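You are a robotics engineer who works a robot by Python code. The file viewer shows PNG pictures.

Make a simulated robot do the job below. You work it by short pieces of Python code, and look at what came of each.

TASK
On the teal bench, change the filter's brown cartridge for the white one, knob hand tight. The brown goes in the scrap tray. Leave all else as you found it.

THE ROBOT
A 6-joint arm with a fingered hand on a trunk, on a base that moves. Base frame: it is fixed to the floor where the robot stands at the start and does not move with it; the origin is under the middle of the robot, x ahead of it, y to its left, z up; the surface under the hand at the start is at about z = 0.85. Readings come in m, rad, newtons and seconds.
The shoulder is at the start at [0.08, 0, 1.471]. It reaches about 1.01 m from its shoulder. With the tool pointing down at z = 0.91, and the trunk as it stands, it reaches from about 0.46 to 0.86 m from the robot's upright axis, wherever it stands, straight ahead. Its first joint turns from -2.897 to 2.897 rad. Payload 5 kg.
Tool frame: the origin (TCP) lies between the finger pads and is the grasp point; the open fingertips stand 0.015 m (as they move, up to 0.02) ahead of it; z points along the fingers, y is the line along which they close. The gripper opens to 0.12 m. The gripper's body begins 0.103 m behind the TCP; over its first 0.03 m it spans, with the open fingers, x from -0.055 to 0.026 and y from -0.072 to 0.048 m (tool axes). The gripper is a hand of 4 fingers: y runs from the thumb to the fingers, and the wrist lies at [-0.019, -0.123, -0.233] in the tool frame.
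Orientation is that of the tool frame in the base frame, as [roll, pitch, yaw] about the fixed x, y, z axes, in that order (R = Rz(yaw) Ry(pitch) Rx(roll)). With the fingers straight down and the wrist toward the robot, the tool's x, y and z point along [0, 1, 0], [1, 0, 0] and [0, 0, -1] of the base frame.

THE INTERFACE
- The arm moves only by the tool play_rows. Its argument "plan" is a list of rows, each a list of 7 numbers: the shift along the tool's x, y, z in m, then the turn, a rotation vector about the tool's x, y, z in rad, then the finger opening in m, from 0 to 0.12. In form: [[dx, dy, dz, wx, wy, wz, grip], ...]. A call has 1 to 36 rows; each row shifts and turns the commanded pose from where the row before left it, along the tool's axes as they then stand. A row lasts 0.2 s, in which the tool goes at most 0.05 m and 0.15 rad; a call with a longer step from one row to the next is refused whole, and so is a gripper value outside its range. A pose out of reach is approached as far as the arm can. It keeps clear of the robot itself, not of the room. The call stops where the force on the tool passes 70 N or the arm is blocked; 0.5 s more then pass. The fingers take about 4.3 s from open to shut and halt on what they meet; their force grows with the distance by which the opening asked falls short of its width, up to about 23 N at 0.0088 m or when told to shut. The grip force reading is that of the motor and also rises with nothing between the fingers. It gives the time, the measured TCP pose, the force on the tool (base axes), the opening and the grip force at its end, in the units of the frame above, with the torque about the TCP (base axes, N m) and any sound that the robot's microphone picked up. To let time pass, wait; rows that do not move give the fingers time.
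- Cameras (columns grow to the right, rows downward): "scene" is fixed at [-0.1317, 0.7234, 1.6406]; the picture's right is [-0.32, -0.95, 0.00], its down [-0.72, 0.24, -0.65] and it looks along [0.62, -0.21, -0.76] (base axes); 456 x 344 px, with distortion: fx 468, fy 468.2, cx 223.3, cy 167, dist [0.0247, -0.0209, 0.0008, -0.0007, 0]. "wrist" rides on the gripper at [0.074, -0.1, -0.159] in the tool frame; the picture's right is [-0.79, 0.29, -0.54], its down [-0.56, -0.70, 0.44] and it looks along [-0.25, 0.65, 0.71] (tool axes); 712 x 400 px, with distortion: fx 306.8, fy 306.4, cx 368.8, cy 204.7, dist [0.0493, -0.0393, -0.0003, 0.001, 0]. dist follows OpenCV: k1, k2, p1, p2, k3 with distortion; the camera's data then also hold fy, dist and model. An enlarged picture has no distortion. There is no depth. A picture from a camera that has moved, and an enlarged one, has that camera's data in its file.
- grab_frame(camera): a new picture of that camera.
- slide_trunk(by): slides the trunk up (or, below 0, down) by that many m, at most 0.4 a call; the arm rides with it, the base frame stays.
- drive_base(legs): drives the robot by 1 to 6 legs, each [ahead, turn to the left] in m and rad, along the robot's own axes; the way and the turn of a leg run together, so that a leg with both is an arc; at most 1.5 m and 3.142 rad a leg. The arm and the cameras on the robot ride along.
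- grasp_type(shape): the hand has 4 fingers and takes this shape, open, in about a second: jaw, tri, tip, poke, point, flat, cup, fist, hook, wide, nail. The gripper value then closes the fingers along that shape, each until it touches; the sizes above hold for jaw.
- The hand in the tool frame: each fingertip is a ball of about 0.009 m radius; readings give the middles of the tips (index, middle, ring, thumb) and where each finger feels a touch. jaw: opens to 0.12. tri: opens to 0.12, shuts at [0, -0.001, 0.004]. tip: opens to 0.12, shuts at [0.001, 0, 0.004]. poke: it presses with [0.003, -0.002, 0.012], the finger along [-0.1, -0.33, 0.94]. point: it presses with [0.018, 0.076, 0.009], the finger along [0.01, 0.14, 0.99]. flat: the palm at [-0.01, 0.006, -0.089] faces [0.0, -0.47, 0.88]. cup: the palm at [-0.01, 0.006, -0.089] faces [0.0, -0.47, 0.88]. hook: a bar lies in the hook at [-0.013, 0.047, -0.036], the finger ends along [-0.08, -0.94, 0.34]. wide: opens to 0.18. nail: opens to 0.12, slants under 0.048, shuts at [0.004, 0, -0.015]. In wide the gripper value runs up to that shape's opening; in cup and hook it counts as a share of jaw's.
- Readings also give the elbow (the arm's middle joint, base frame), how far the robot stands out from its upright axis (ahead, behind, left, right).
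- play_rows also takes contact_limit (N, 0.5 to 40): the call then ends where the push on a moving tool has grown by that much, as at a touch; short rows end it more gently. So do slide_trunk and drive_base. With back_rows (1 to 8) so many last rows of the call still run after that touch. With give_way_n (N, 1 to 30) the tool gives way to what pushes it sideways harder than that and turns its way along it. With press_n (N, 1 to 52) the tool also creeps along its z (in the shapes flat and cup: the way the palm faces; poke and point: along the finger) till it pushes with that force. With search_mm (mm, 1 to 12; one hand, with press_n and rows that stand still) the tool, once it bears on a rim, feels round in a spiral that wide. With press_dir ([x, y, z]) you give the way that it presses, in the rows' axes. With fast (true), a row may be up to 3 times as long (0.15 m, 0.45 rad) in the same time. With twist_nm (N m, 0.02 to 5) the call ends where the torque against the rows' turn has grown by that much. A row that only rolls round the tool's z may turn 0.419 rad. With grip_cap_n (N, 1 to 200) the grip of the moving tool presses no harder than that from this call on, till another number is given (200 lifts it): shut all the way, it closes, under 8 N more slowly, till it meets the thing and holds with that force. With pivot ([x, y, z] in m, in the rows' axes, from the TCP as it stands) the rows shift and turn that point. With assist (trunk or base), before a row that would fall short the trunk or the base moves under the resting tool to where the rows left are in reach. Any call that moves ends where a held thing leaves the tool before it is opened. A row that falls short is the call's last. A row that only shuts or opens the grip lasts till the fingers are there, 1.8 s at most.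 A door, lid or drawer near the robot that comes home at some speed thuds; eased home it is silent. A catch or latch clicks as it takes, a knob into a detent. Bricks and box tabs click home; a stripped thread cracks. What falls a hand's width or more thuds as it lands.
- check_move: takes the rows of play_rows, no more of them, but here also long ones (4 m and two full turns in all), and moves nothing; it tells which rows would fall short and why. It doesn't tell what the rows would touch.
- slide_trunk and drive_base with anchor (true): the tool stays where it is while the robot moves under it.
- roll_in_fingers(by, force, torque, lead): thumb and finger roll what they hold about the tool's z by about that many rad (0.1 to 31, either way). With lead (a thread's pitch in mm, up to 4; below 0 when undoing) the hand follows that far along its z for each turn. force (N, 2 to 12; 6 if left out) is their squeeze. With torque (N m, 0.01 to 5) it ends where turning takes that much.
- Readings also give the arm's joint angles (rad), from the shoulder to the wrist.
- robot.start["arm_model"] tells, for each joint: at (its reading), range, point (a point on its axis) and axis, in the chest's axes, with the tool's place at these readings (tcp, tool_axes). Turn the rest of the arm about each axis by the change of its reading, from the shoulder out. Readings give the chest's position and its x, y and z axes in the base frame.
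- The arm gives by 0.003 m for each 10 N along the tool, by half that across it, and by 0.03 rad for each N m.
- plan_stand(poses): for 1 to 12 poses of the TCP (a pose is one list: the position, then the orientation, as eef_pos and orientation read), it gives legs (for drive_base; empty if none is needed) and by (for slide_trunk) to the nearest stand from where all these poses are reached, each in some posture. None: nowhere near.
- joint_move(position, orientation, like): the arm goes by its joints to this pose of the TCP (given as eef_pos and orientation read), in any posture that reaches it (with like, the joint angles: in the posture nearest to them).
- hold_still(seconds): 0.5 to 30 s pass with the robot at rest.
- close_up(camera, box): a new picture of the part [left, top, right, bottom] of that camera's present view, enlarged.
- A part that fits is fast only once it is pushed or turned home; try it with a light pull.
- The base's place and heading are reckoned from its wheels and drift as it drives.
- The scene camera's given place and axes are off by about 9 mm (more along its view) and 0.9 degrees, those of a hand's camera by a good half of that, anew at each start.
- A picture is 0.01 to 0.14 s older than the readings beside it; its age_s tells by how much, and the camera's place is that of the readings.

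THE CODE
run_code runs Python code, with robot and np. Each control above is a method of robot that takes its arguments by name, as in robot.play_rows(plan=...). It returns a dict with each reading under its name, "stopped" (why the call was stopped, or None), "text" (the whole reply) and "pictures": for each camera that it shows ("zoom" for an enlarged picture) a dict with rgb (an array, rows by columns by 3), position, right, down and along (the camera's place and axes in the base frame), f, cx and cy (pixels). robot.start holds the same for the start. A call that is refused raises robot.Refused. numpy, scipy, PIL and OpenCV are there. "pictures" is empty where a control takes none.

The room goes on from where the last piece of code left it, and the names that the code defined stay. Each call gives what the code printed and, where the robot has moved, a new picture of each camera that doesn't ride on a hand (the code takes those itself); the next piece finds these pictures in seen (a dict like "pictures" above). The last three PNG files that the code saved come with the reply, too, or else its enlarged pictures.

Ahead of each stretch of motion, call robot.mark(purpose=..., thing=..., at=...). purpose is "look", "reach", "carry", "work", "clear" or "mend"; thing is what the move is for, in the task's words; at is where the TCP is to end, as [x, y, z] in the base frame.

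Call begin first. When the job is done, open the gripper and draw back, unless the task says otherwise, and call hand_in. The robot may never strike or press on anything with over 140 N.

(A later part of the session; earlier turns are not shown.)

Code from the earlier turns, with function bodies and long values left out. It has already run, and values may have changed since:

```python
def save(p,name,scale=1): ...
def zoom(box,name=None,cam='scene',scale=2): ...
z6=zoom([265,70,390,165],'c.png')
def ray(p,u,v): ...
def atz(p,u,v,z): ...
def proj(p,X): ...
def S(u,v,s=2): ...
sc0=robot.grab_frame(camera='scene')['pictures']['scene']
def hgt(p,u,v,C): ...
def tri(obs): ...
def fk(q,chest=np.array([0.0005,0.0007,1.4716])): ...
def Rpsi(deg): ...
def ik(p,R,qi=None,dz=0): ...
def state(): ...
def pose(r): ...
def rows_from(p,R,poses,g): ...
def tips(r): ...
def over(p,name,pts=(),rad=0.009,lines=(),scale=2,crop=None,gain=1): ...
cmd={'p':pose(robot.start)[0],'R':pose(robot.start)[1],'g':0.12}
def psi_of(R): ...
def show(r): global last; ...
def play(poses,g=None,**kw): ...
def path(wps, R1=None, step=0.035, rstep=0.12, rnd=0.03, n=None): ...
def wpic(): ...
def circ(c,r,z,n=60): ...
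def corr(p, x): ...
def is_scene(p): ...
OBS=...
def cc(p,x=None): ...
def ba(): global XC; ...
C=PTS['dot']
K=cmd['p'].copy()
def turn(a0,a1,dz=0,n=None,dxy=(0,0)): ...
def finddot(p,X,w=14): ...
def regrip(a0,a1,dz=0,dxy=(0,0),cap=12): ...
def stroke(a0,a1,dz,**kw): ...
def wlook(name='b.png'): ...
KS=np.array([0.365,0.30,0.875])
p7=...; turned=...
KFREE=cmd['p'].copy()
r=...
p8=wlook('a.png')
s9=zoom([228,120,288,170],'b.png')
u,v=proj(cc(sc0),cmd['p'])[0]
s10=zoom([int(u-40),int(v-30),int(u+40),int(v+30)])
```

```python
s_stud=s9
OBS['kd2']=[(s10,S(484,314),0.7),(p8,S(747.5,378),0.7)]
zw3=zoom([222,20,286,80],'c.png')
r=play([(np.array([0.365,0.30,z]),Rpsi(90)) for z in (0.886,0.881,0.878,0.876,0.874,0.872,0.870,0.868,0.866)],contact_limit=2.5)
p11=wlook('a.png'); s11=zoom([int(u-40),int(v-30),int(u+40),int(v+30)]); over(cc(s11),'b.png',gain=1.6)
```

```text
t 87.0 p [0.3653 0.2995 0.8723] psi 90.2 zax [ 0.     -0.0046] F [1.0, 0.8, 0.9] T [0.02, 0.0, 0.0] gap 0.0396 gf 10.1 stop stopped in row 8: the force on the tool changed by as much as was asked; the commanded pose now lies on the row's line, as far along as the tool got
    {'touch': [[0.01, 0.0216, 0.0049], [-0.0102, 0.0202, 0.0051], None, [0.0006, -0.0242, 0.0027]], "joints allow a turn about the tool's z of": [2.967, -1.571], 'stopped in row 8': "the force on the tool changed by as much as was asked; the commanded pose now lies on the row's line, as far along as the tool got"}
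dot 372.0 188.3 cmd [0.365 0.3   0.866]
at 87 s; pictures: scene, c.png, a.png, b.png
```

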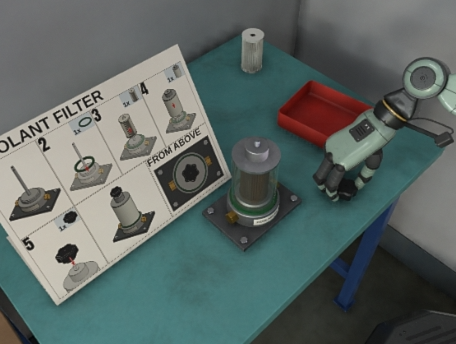

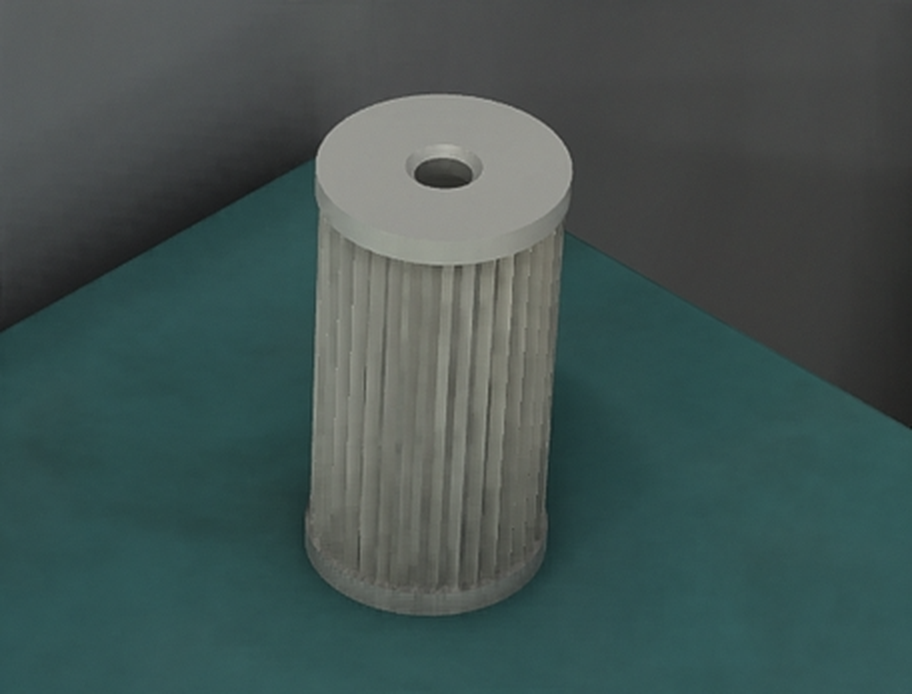

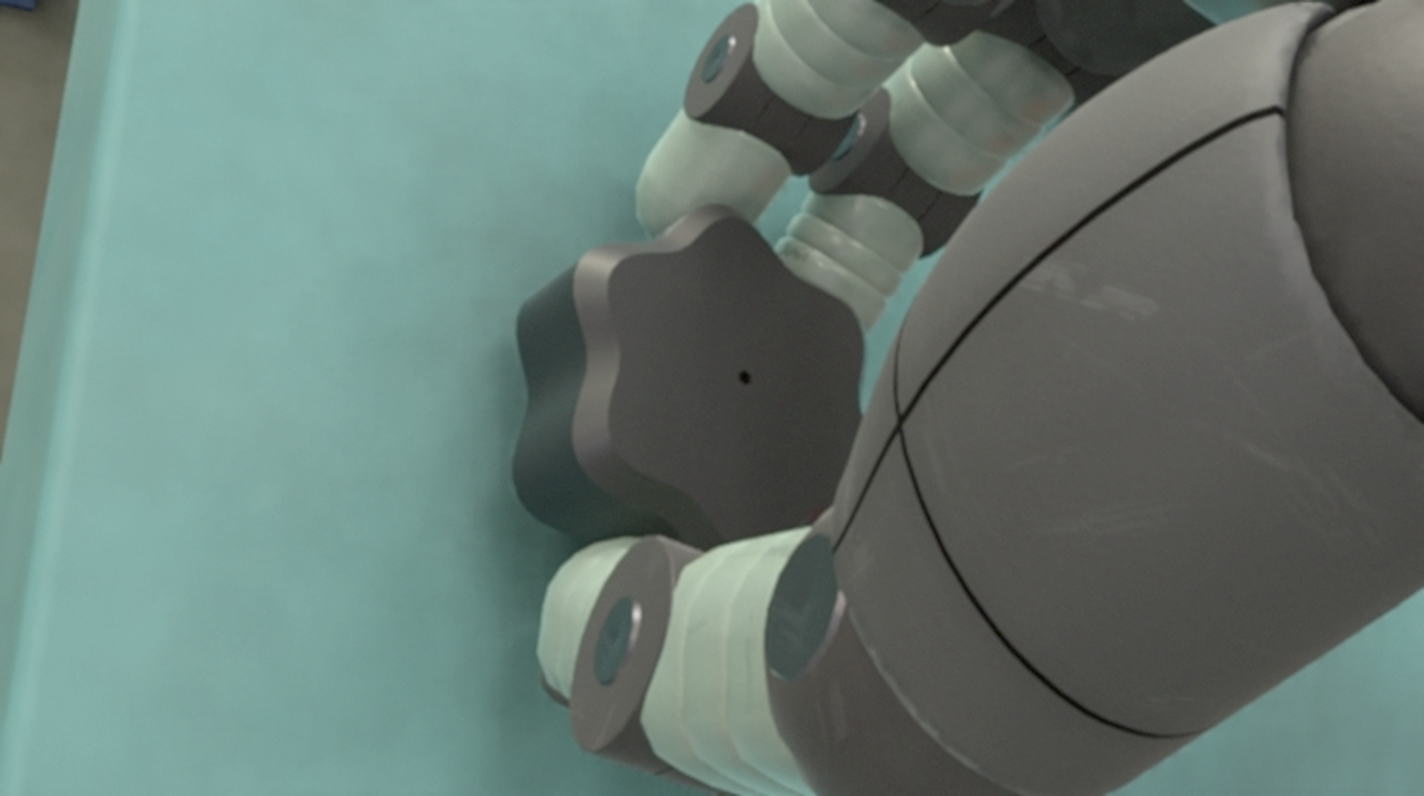

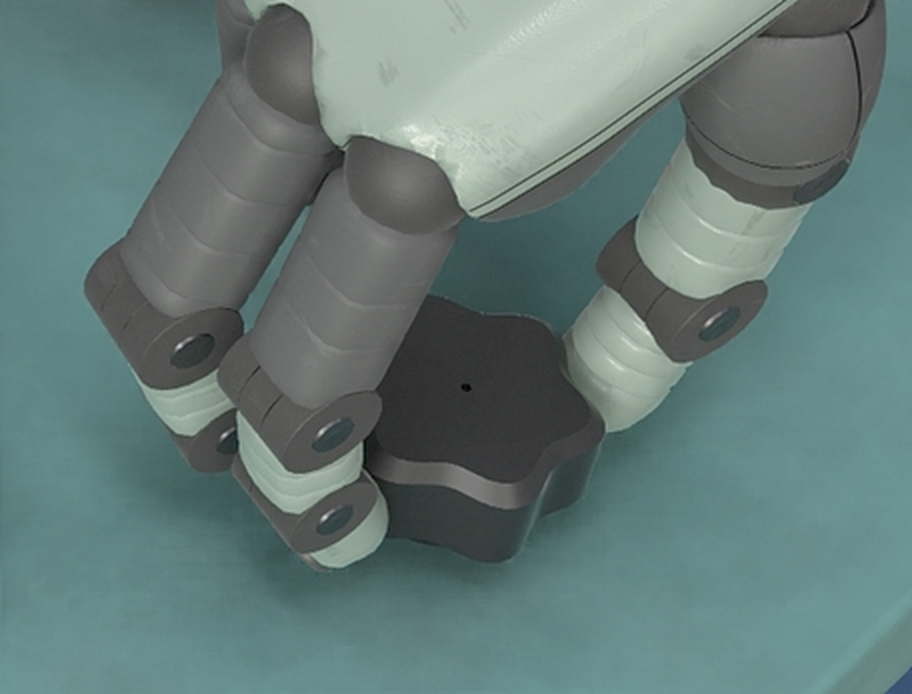

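```python
cmd['p']=np.array([0.365,0.30,0.872]); KSET=cmd['p'].copy()
OBS['kd3']=[(s11,S(466,387),0.7),(p11,S(744.5,377),0.7)]
robot.mark(purpose='clear',thing='knob',at=[0.365,0.30,0.93])
r=play([(cmd['p'],cmd['R'])],g=0.064)
p12=wlook('a.png')
BG=np.array([0.3912,0.491,1.035])
robot.mark(purpose='reach',thing='filter bowl',at=BG.tolist())
r=play(path([[0.365,0.30,0.97],[0.372,0.36,1.09],[0.3912,0.491,1.098],BG],Rpsi(60),rnd=0.035))
rE=r
sk=zoom([325,170,370,210]); over(cc(sk),'a.png',gain=1.7)
wE=zoom([290,190,450,350],None,'wrist'); sE=zoom([218,115,298,185])
L2=[circ(C,0.0205,1.039),circ(C,0.0205,1.0173),circ(C,0.0435,1.0173),circ(C,0.004,1.054)]
over(cc(wE),'b.png',tips(r),lines=L2,gain=1.5); over(cc(sE),'c.png',tips(r),lines=L2,gain=1.5)
```

```text
t 88.5 p [0.3654 0.2996 0.8721] psi 90.2 zax [ 0.     -0.0046] F [-0.1, 0.4, 1.2] T [0.02, 0.01, -0.01] gap 0.063 gf 0.0 stop None
    {'mean force': [0.0, -0.15, 0.33], "joints allow a turn about the tool's z of": [2.967, -1.571]}
dot 372.7 188.1 cmd [0.365 0.3   0.872]
t 92.2 p [0.3912 0.4919 1.0355] psi 60.3 zax [0.0035 0.0021] F [-0.1, 0.0, 0.1] T [-0.01, -0.02, -0.01] gap 0.0634 gf 0.0 stop None
    {"joints allow a turn about the tool's z of": [1.745, -2.618]}
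at 92 s; pictures: scene, a.png, b.png, c.png
```

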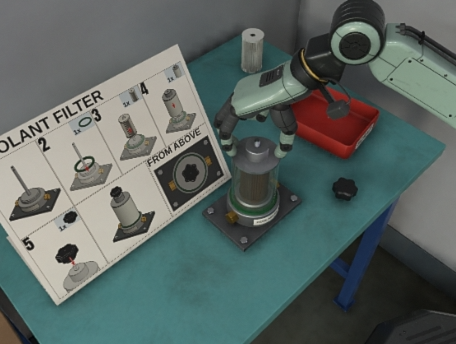

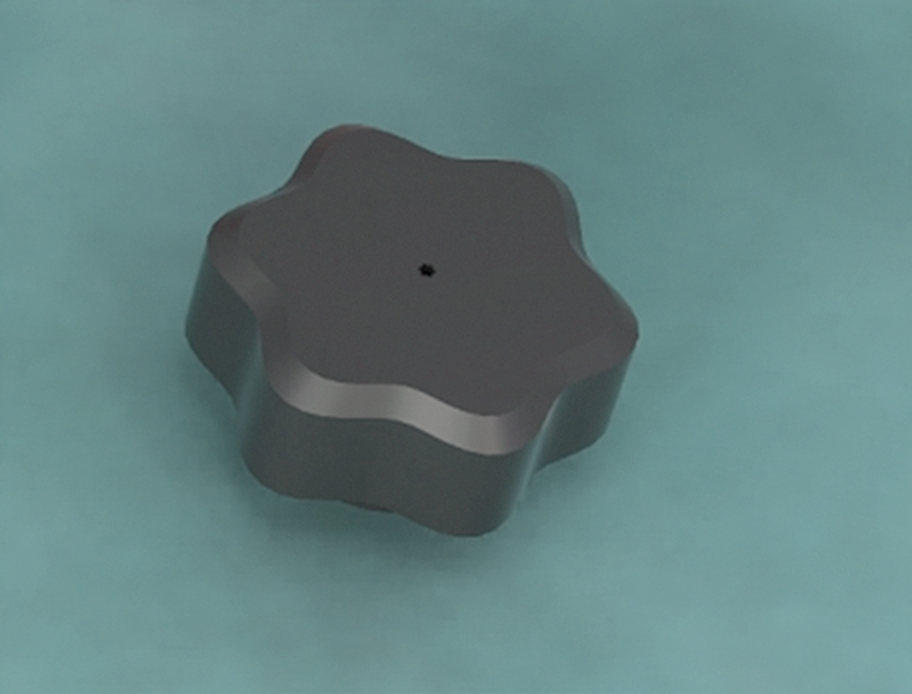

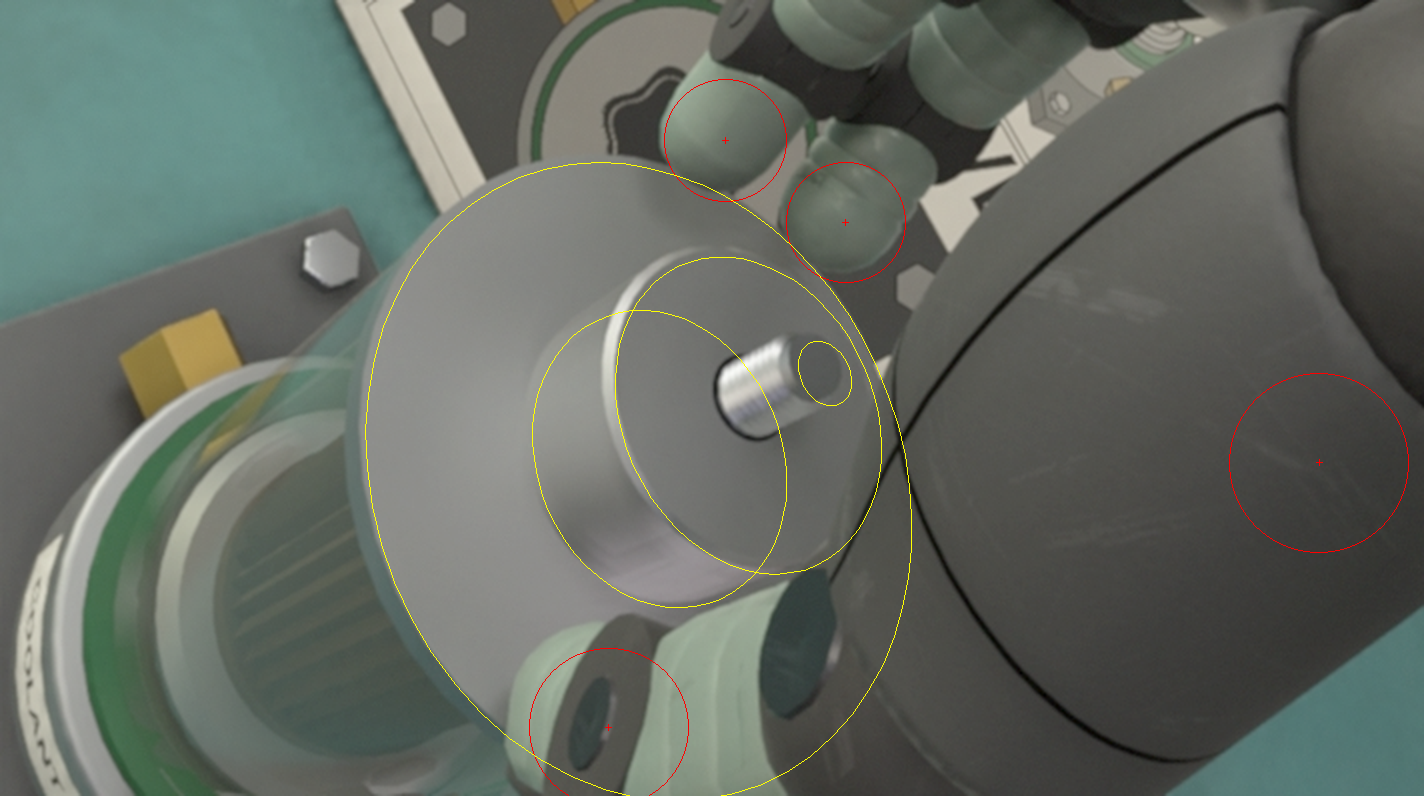

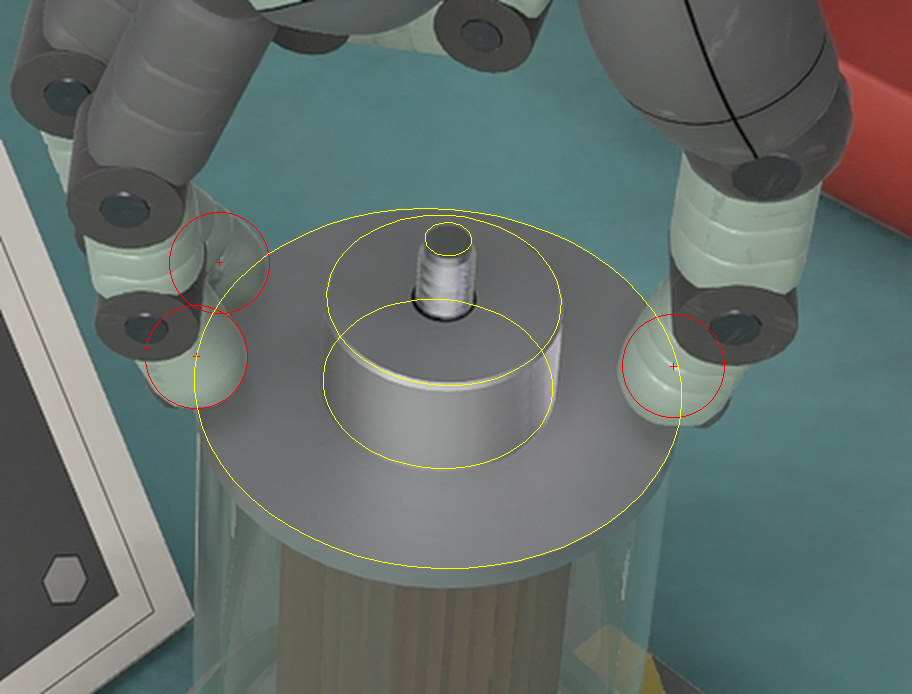

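```python
s_seat0=zoom([215,180,295,240],'c.png')
r=play([(cmd['p'],cmd['R'])]*2,g=0.02,grip_cap_n=18); print(r['fingertips'])
wF=zoom([290,190,450,350],None,'wrist'); sF=zoom([218,115,298,185]); rF=r
BS=np.array([0.25,0.63,0.995])
robot.mark(purpose='carry',thing='filter bowl',at=BS.tolist())
r=play([(BG+[0,0,d],Rpsi(60)) for d in (0.003,0.009,0.018,0.028,0.035)])
wG=zoom([290,190,450,350],None,'wrist'); over(cc(wG),'a.png',gain=1.5)
sG=zoom([190,105,320,245],'b.png')
```

```text
t 93.9 p [0.3911 0.4911 1.0349] psi 60.4 zax [0.0035 0.0021] F [-0.9, -0.6, -0.3] T [-0.04, -0.06, 0.01] gap 0.0331 gf 17.9 stop None
    {'mean force': [-0.22, 0.07, 0.33], 'touch': [[0.0083, 0.019, 0.0049], [-0.009, 0.0189, 0.0036], None, [0.0013, -0.0197, 0.0033]], "joints allow a turn about the tool's z of": [1.745, -2.618]}
[[0.0115, 0.0237, 0.0042], [-0.011, 0.0253, 0.0039], [-0.0327, -0.0079, -0.0731], [0.0004, -0.0267, 0.0027]]
t 95.3 p [0.3933 0.4916 1.0717] psi 60.3 zax [0.0035 0.0021] F [-1.1, 0.2, -2.5] T [-0.01, 0.02, 0.01] gap 0.0332 gf 18.2 stop None
    {'touch': [[0.0085, 0.019, 0.0056], [-0.0096, 0.0196, 0.0044], None, [0.0016, -0.0204, 0.0034]], "joints allow a turn about the tool's z of": [1.571, -1.745]}
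at 95 s; pictures: scene, c.png, a.png, b.png
```

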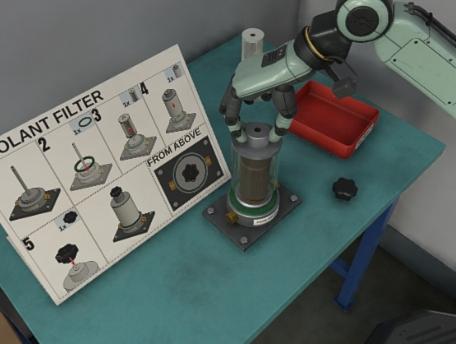

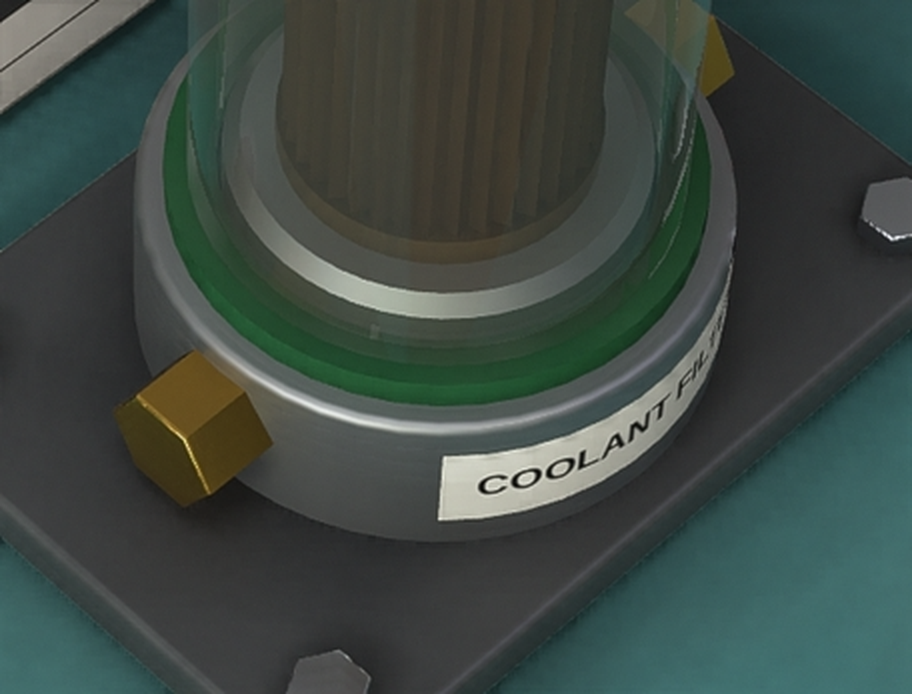

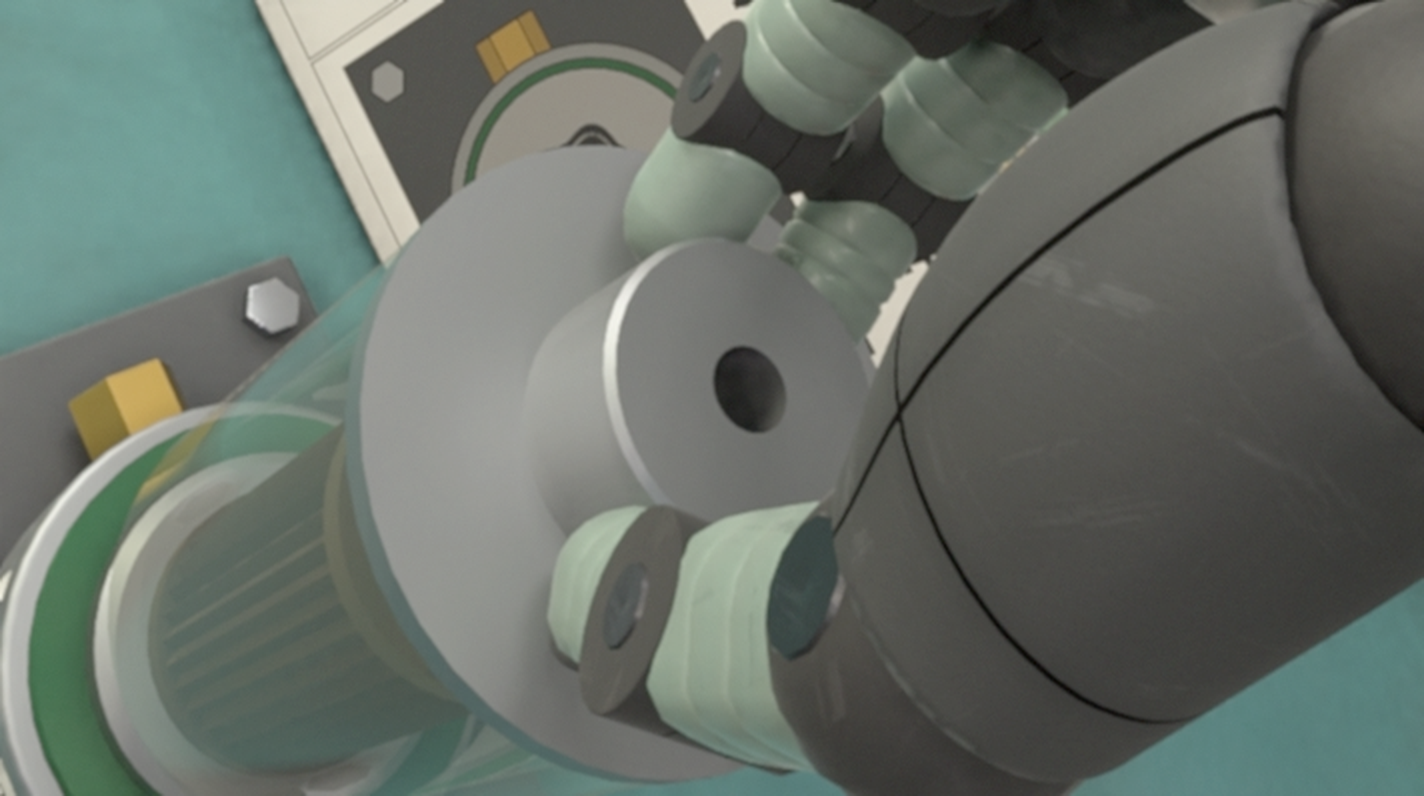

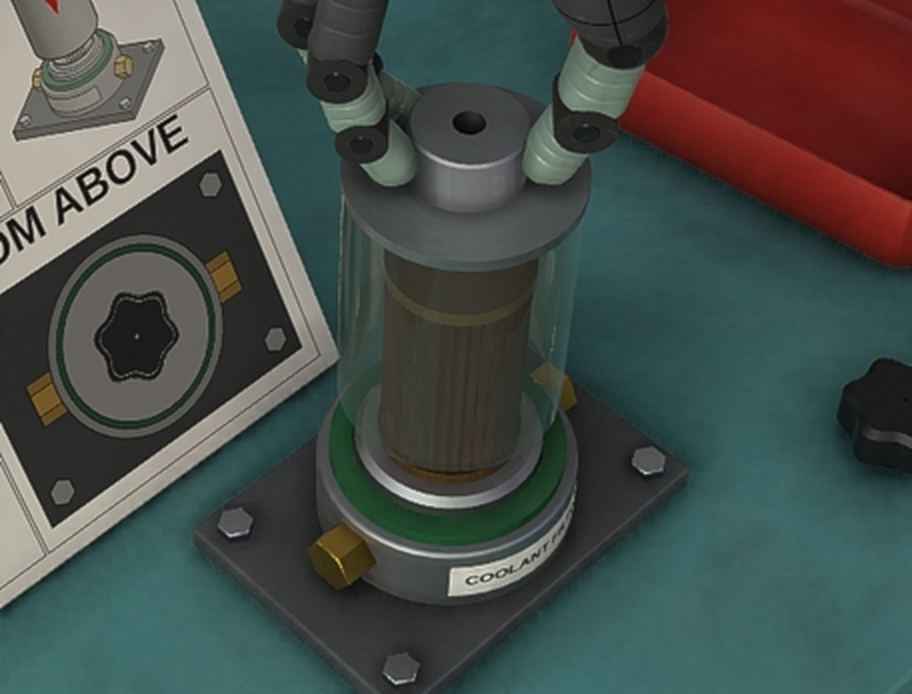

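```python
dv=(C[:2]-np.array([-0.1317,0.7234])); dv/=np.linalg.norm(dv)
def nearh(p,u,v,rad,c=C): return hgt(cc(p),*S(u,v),np.r_[c[:2]-dv*rad,0])[2]
print('bowl bottom now',nearh(sG,452,472,0.0435),'seated',nearh(s_seat0,440,380,0.0435),'cart bottom',nearh(s_seat0,440,264,0.028),'cart top',nearh(sG,456,314,0.028))
top=BG+[0,0,0.19]
ps=path([top,[0.29,0.59,1.222],[0.25,0.63,1.13],[0.25,0.63,1.012]],Rpsi(70),rnd=0.02,step=0.03)
print(np.array([p for p,_ in ps]))
print(robot.check_move(plan=rows_from(cmd['p'],cmd['R'],ps,0.02))['text'])
```

```text
bowl bottom now 0.9379068265332131 seated 0.897762666633501 cart bottom 0.9091892196017456 cart top 1.0096832503002768
[[0.3912 0.491  1.0825]
 [0.3912 0.491  1.0977]
 [0.3912 0.491  1.1152]
 [0.3912 0.491  1.1349]
 [0.3912 0.491  1.1565]
 [0.3912 0.491  1.1797]
 [0.3912 0.491  1.2043]
 [0.3821 0.4999 1.2239]
 [0.3631 0.5185 1.2242]
 [0.3436 0.5375 1.2236]
 [0.3239 0.5569 1.223 ]
 [0.3041 0.5762 1.2224]
 [0.2864 0.5936 1.2119]
 [0.2758 0.6042 1.1893]
 [0.2659 0.6141 1.1666]
 [0.2564 0.6236 1.1447]
 [0.2507 0.6293 1.1216]
 [0.25   0.63   1.0985]
 [0.25   0.63   1.0769]
 [0.25   0.63   1.0572]
 [0.25   0.63   1.0397]
 [0.25   0.63   1.0245]
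 [0.25   0.63   1.012 ]]
every row is in reach
fingertips at the last pose, as now bent (base frame): [[0.248, 0.656, 1.007], [0.27, 0.65, 1.008], [0.28, 0.614, 1.09], [0.241, 0.604, 1.009]]
at 95 s; pictures: scene
```

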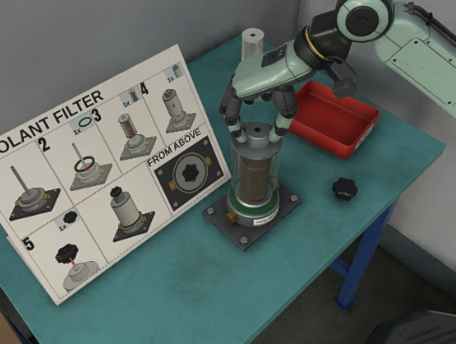

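```python
robot.mark(purpose='carry',thing='filter bowl',at=[0.25,0.63,0.984])
ps=path([BG+[0,0,0.183],[0.30,0.581,1.212],[0.25,0.63,1.12],[0.25,0.63,0.996]],Rpsi(60),rnd=0.022,step=0.03)
r=play(ps)
if not r['stopped']:
    r=play([(np.array([0.25,0.63,z]),Rpsi(60)) for z in (0.992,0.988,0.986,0.984,0.982,0.980,0.978,0.976)],contact_limit=3.5)
wH=zoom([290,190,450,350],None,'wrist'); over(cc(wH),'a.png',gain=1.5)
sH=zoom([130,210,270,344],'b.png'); sI=zoom([205,125,310,235],'c.png')
```

```text
t 100.5 p [0.2518 0.6295 0.9957] psi 60.3 zax [0.0035 0.0021] F [0.4, 0.4, -3.3] T [-0.02, -0.02, 0.01] gap 0.0325 gf 17.9 stop None
    {'touch': [[0.008, 0.0188, 0.005], [-0.0091, 0.0186, 0.0046], None, [0.0005, -0.0203, 0.0035]], "joints allow a turn about the tool's z of": [1.571, -1.745]}
t 102.5 p [0.2509 0.6292 0.9834] psi 60.4 zax [0.003  0.0013] F [0.0, -0.2, -1.3] T [-0.01, 0.01, -0.01] gap 0.0325 gf 18.0 stop stopped in row 7: the force on the tool changed by as much as was asked; the commanded pose now lies on the row's line, as far along as the tool got
    {'touch': [[0.0088, 0.0183, 0.0041], [-0.0097, 0.0194, 0.0049], None, [-0.0012, -0.0193, 0.0027]], "joints allow a turn about the tool's z of": [1.571, -1.745], 'stopped in row 7': "the force on the tool changed by as much as was asked; the commanded pose now lies on the row's line, as far along as the tool got"}
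at 102 s; pictures: scene, a.png, b.png, c.png
```

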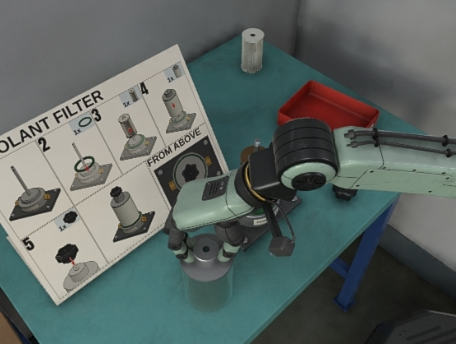

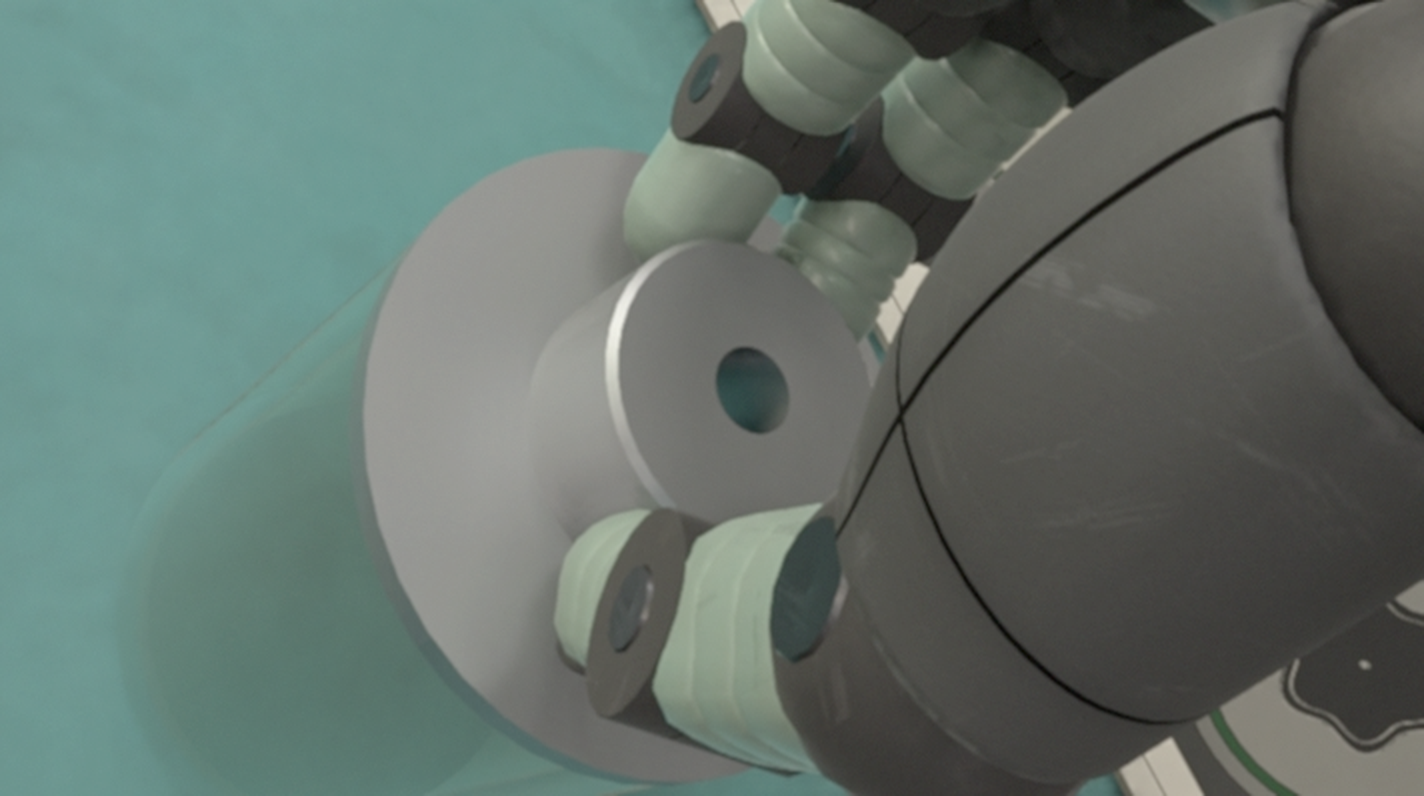

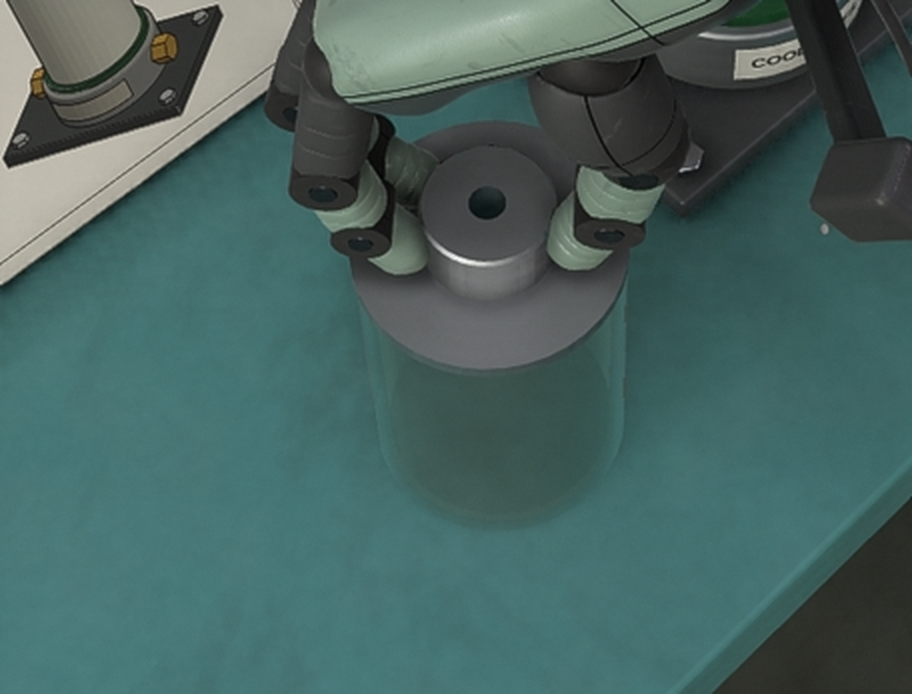

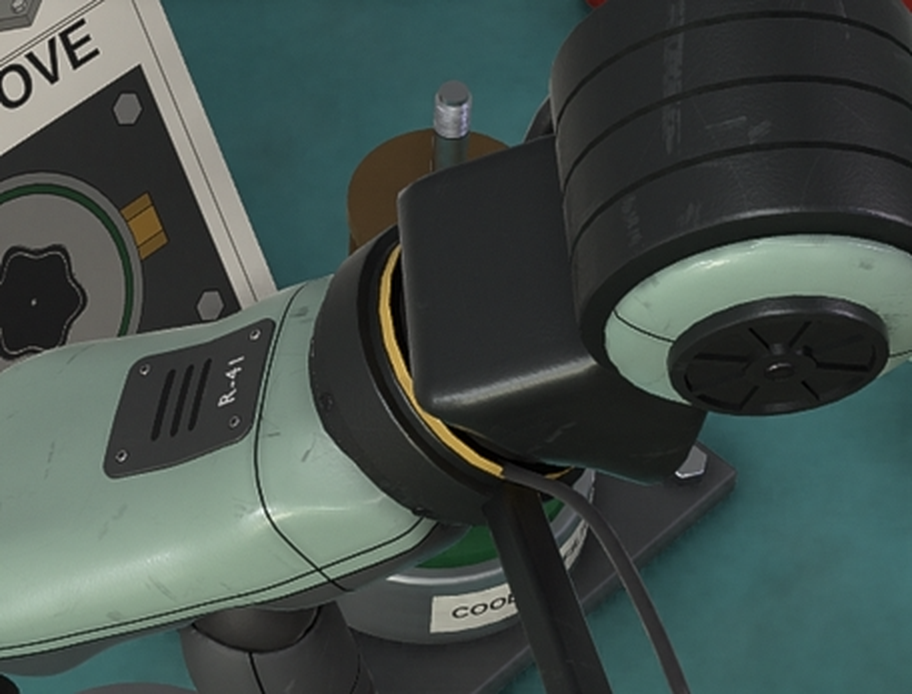

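```python
cmd['p']=np.array([0.25,0.63,0.9835]); BSET=cmd['p'].copy()
robot.mark(purpose='clear',thing='filter bowl',at=[0.25,0.63,1.03])
r=play([(cmd['p'],cmd['R'])],g=0.056)
wH2=zoom([290,190,450,350],None,'wrist')
CG=np.array([0.3912,0.491,0.994])
robot.mark(purpose='reach',thing='brown cartridge',at=CG.tolist())
ps=path([[0.25,0.63,1.04],[0.32,0.56,1.095],[0.3912,0.491,1.095],CG],Rpsi(60),rnd=0.03)
r=play(ps,g=np.minimum(0.056+0.004*np.arange(1,len(ps)+1),0.076))
wJ=zoom([290,190,450,350],None,'wrist'); sJ=zoom([205,125,310,235])
L3=[circ(C,0.028,1.0095),circ(C,0.028,0.909),circ(C,0.004,1.054)]
over(cc(wJ),'a.png',tips(r),lines=L3,gain=1.5); over(cc(sJ),'b.png',tips(r),lines=L3,gain=1.5)
sH2=zoom([130,210,270,344],'c.png')
```

```text
t 104.0 p [0.2508 0.6291 0.9834] psi 60.3 zax [0.0035 0.0021] F [0.7, 0.4, 0.1] T [0.0, 0.0, -0.02] gap 0.0559 gf 0.0 stop None
    {'mean force': [-0.02, 0.12, 0.02], "joints allow a turn about the tool's z of": [1.571, -1.745]}
t 107.3 p [0.3925 0.4891 0.9947] psi 60.4 zax [0.0035 0.0021] F [-0.6, -0.2, 0.2] T [-0.04, -0.01, 0.01] gap 0.0747 gf 0.1 stop None
    {"joints allow a turn about the tool's z of": [2.618, -2.269]}
at 107 s; pictures: scene, a.png, b.png, c.png
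```

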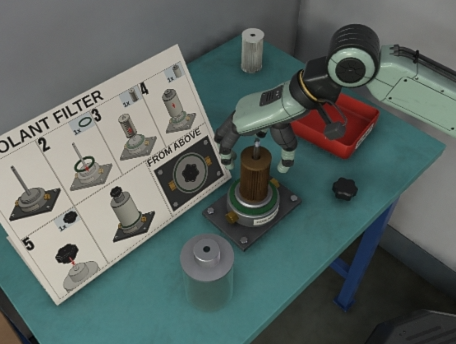

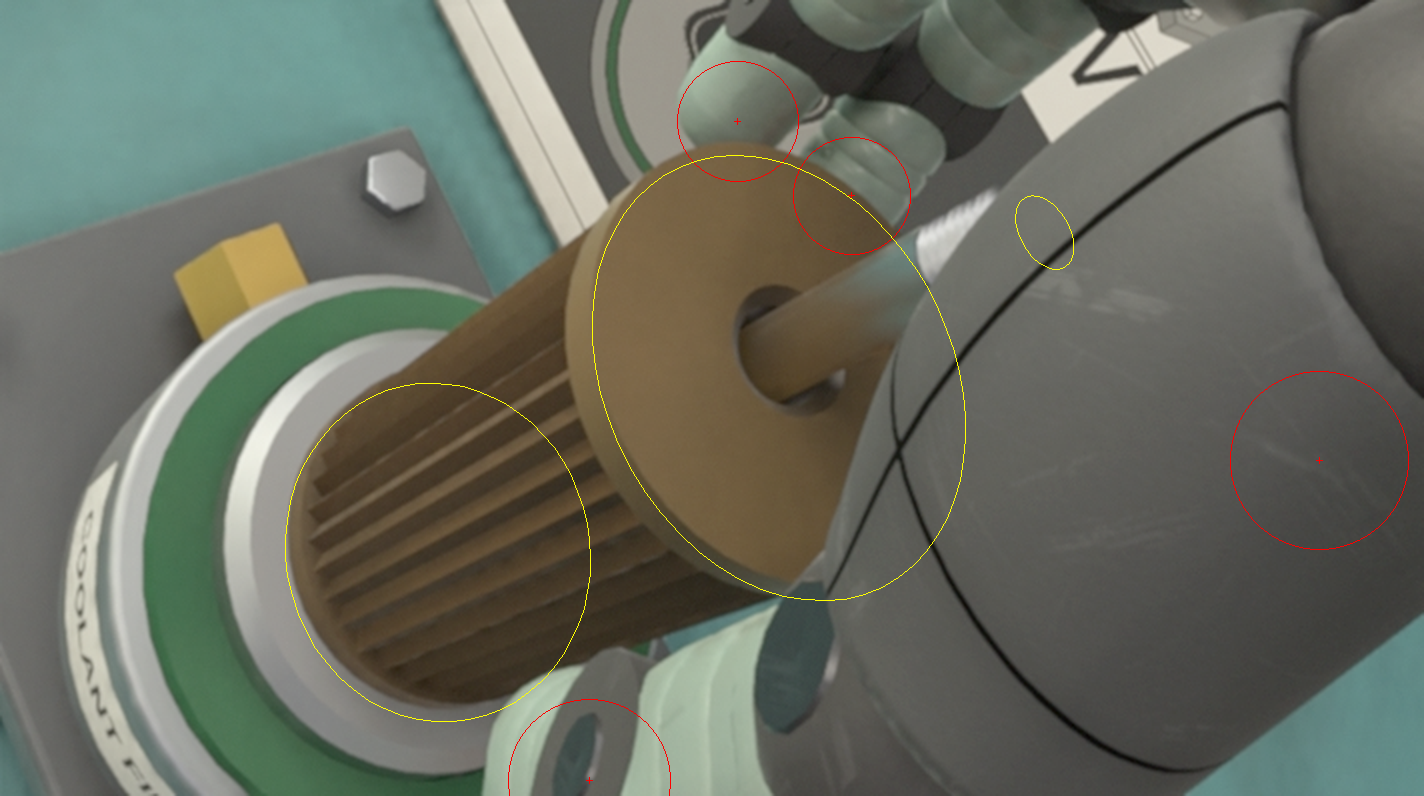

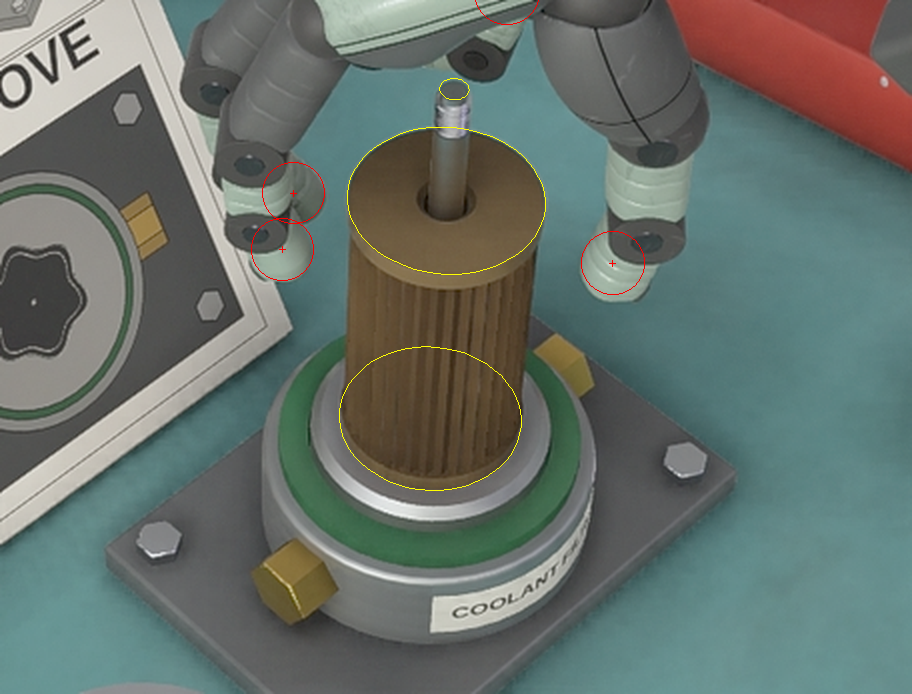

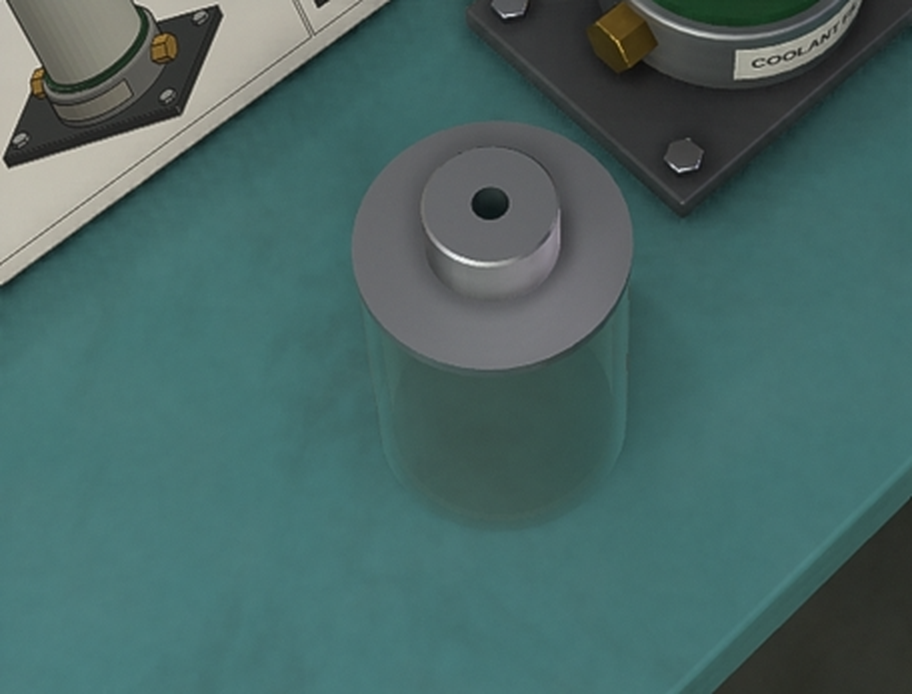

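```python
r=play([(cmd['p'],cmd['R'])]*2,g=0.035,grip_cap_n=14); print(r['fingertips'])
wK=zoom([290,190,450,350],None,'wrist'); sK=zoom([205,125,310,235]); rK=r
over(cc(wK),'a.png',gain=1.5)
tt=[atz(cc(z6),*S(*q),0.89) for q in [(95,298),(620,565),(840,295),(330,68)]]; TC=np.mean(tt,0); print(tt,TC)
robot.mark(purpose='carry',thing='brown cartridge',at=[float(TC[0]),float(TC[1]),0.938])
ps=path([CG+[0,0,0.125]],step=0.022)
r=play(ps)
wL=zoom([290,190,450,350],None,'wrist'); over(cc(wL),'b.png',gain=1.5); sL=zoom([200,70,320,230],'c.png'); rL=r
```

```text
t 109.0 p [0.3919 0.4889 0.9946] psi 60.4 zax [0.0035 0.0021] F [0.5, 0.9, 0.2] T [0.02, -0.02, 0.02] gap 0.0464 gf 14.1 stop None
    {'mean force': [0.02, 0.08, -0.12], 'touch': [[0.01, 0.0264, 0.0049], [-0.0094, 0.0255, 0.005], None, [0.0015, -0.0268, 0.0023]], "joints allow a turn about the tool's z of": [2.618, -2.269]}
[[0.0108, 0.0322, 0.0059], [-0.0124, 0.0328, 0.005], [-0.0323, -0.0069, -0.0746], [0.0014, -0.0347, 0.0028]]
[array([0.6081, 0.3452, 0.89  ]), array([0.4502, 0.244 , 0.89  ]), array([0.5324, 0.1203, 0.89  ]), array([0.6886, 0.2242, 0.89  ])] [0.5698 0.2334 0.89  ]
t 111.0 p [0.3931 0.4916 1.1198] psi 60.3 zax [0.0053 0.0011] F [-0.2, 0.3, -0.8] T [0.04, 0.01, 0.0] gap 0.0463 gf 13.9 stop None
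    {'touch': [[0.0099, 0.0256, 0.0057], [-0.009, 0.0253, 0.0051], None, [0.0023, -0.0265, 0.0024]], "joints allow a turn about the tool's z of": [1.396, -1.396]}
at 111 s; pictures: scene, a.png, b.png, c.png
```

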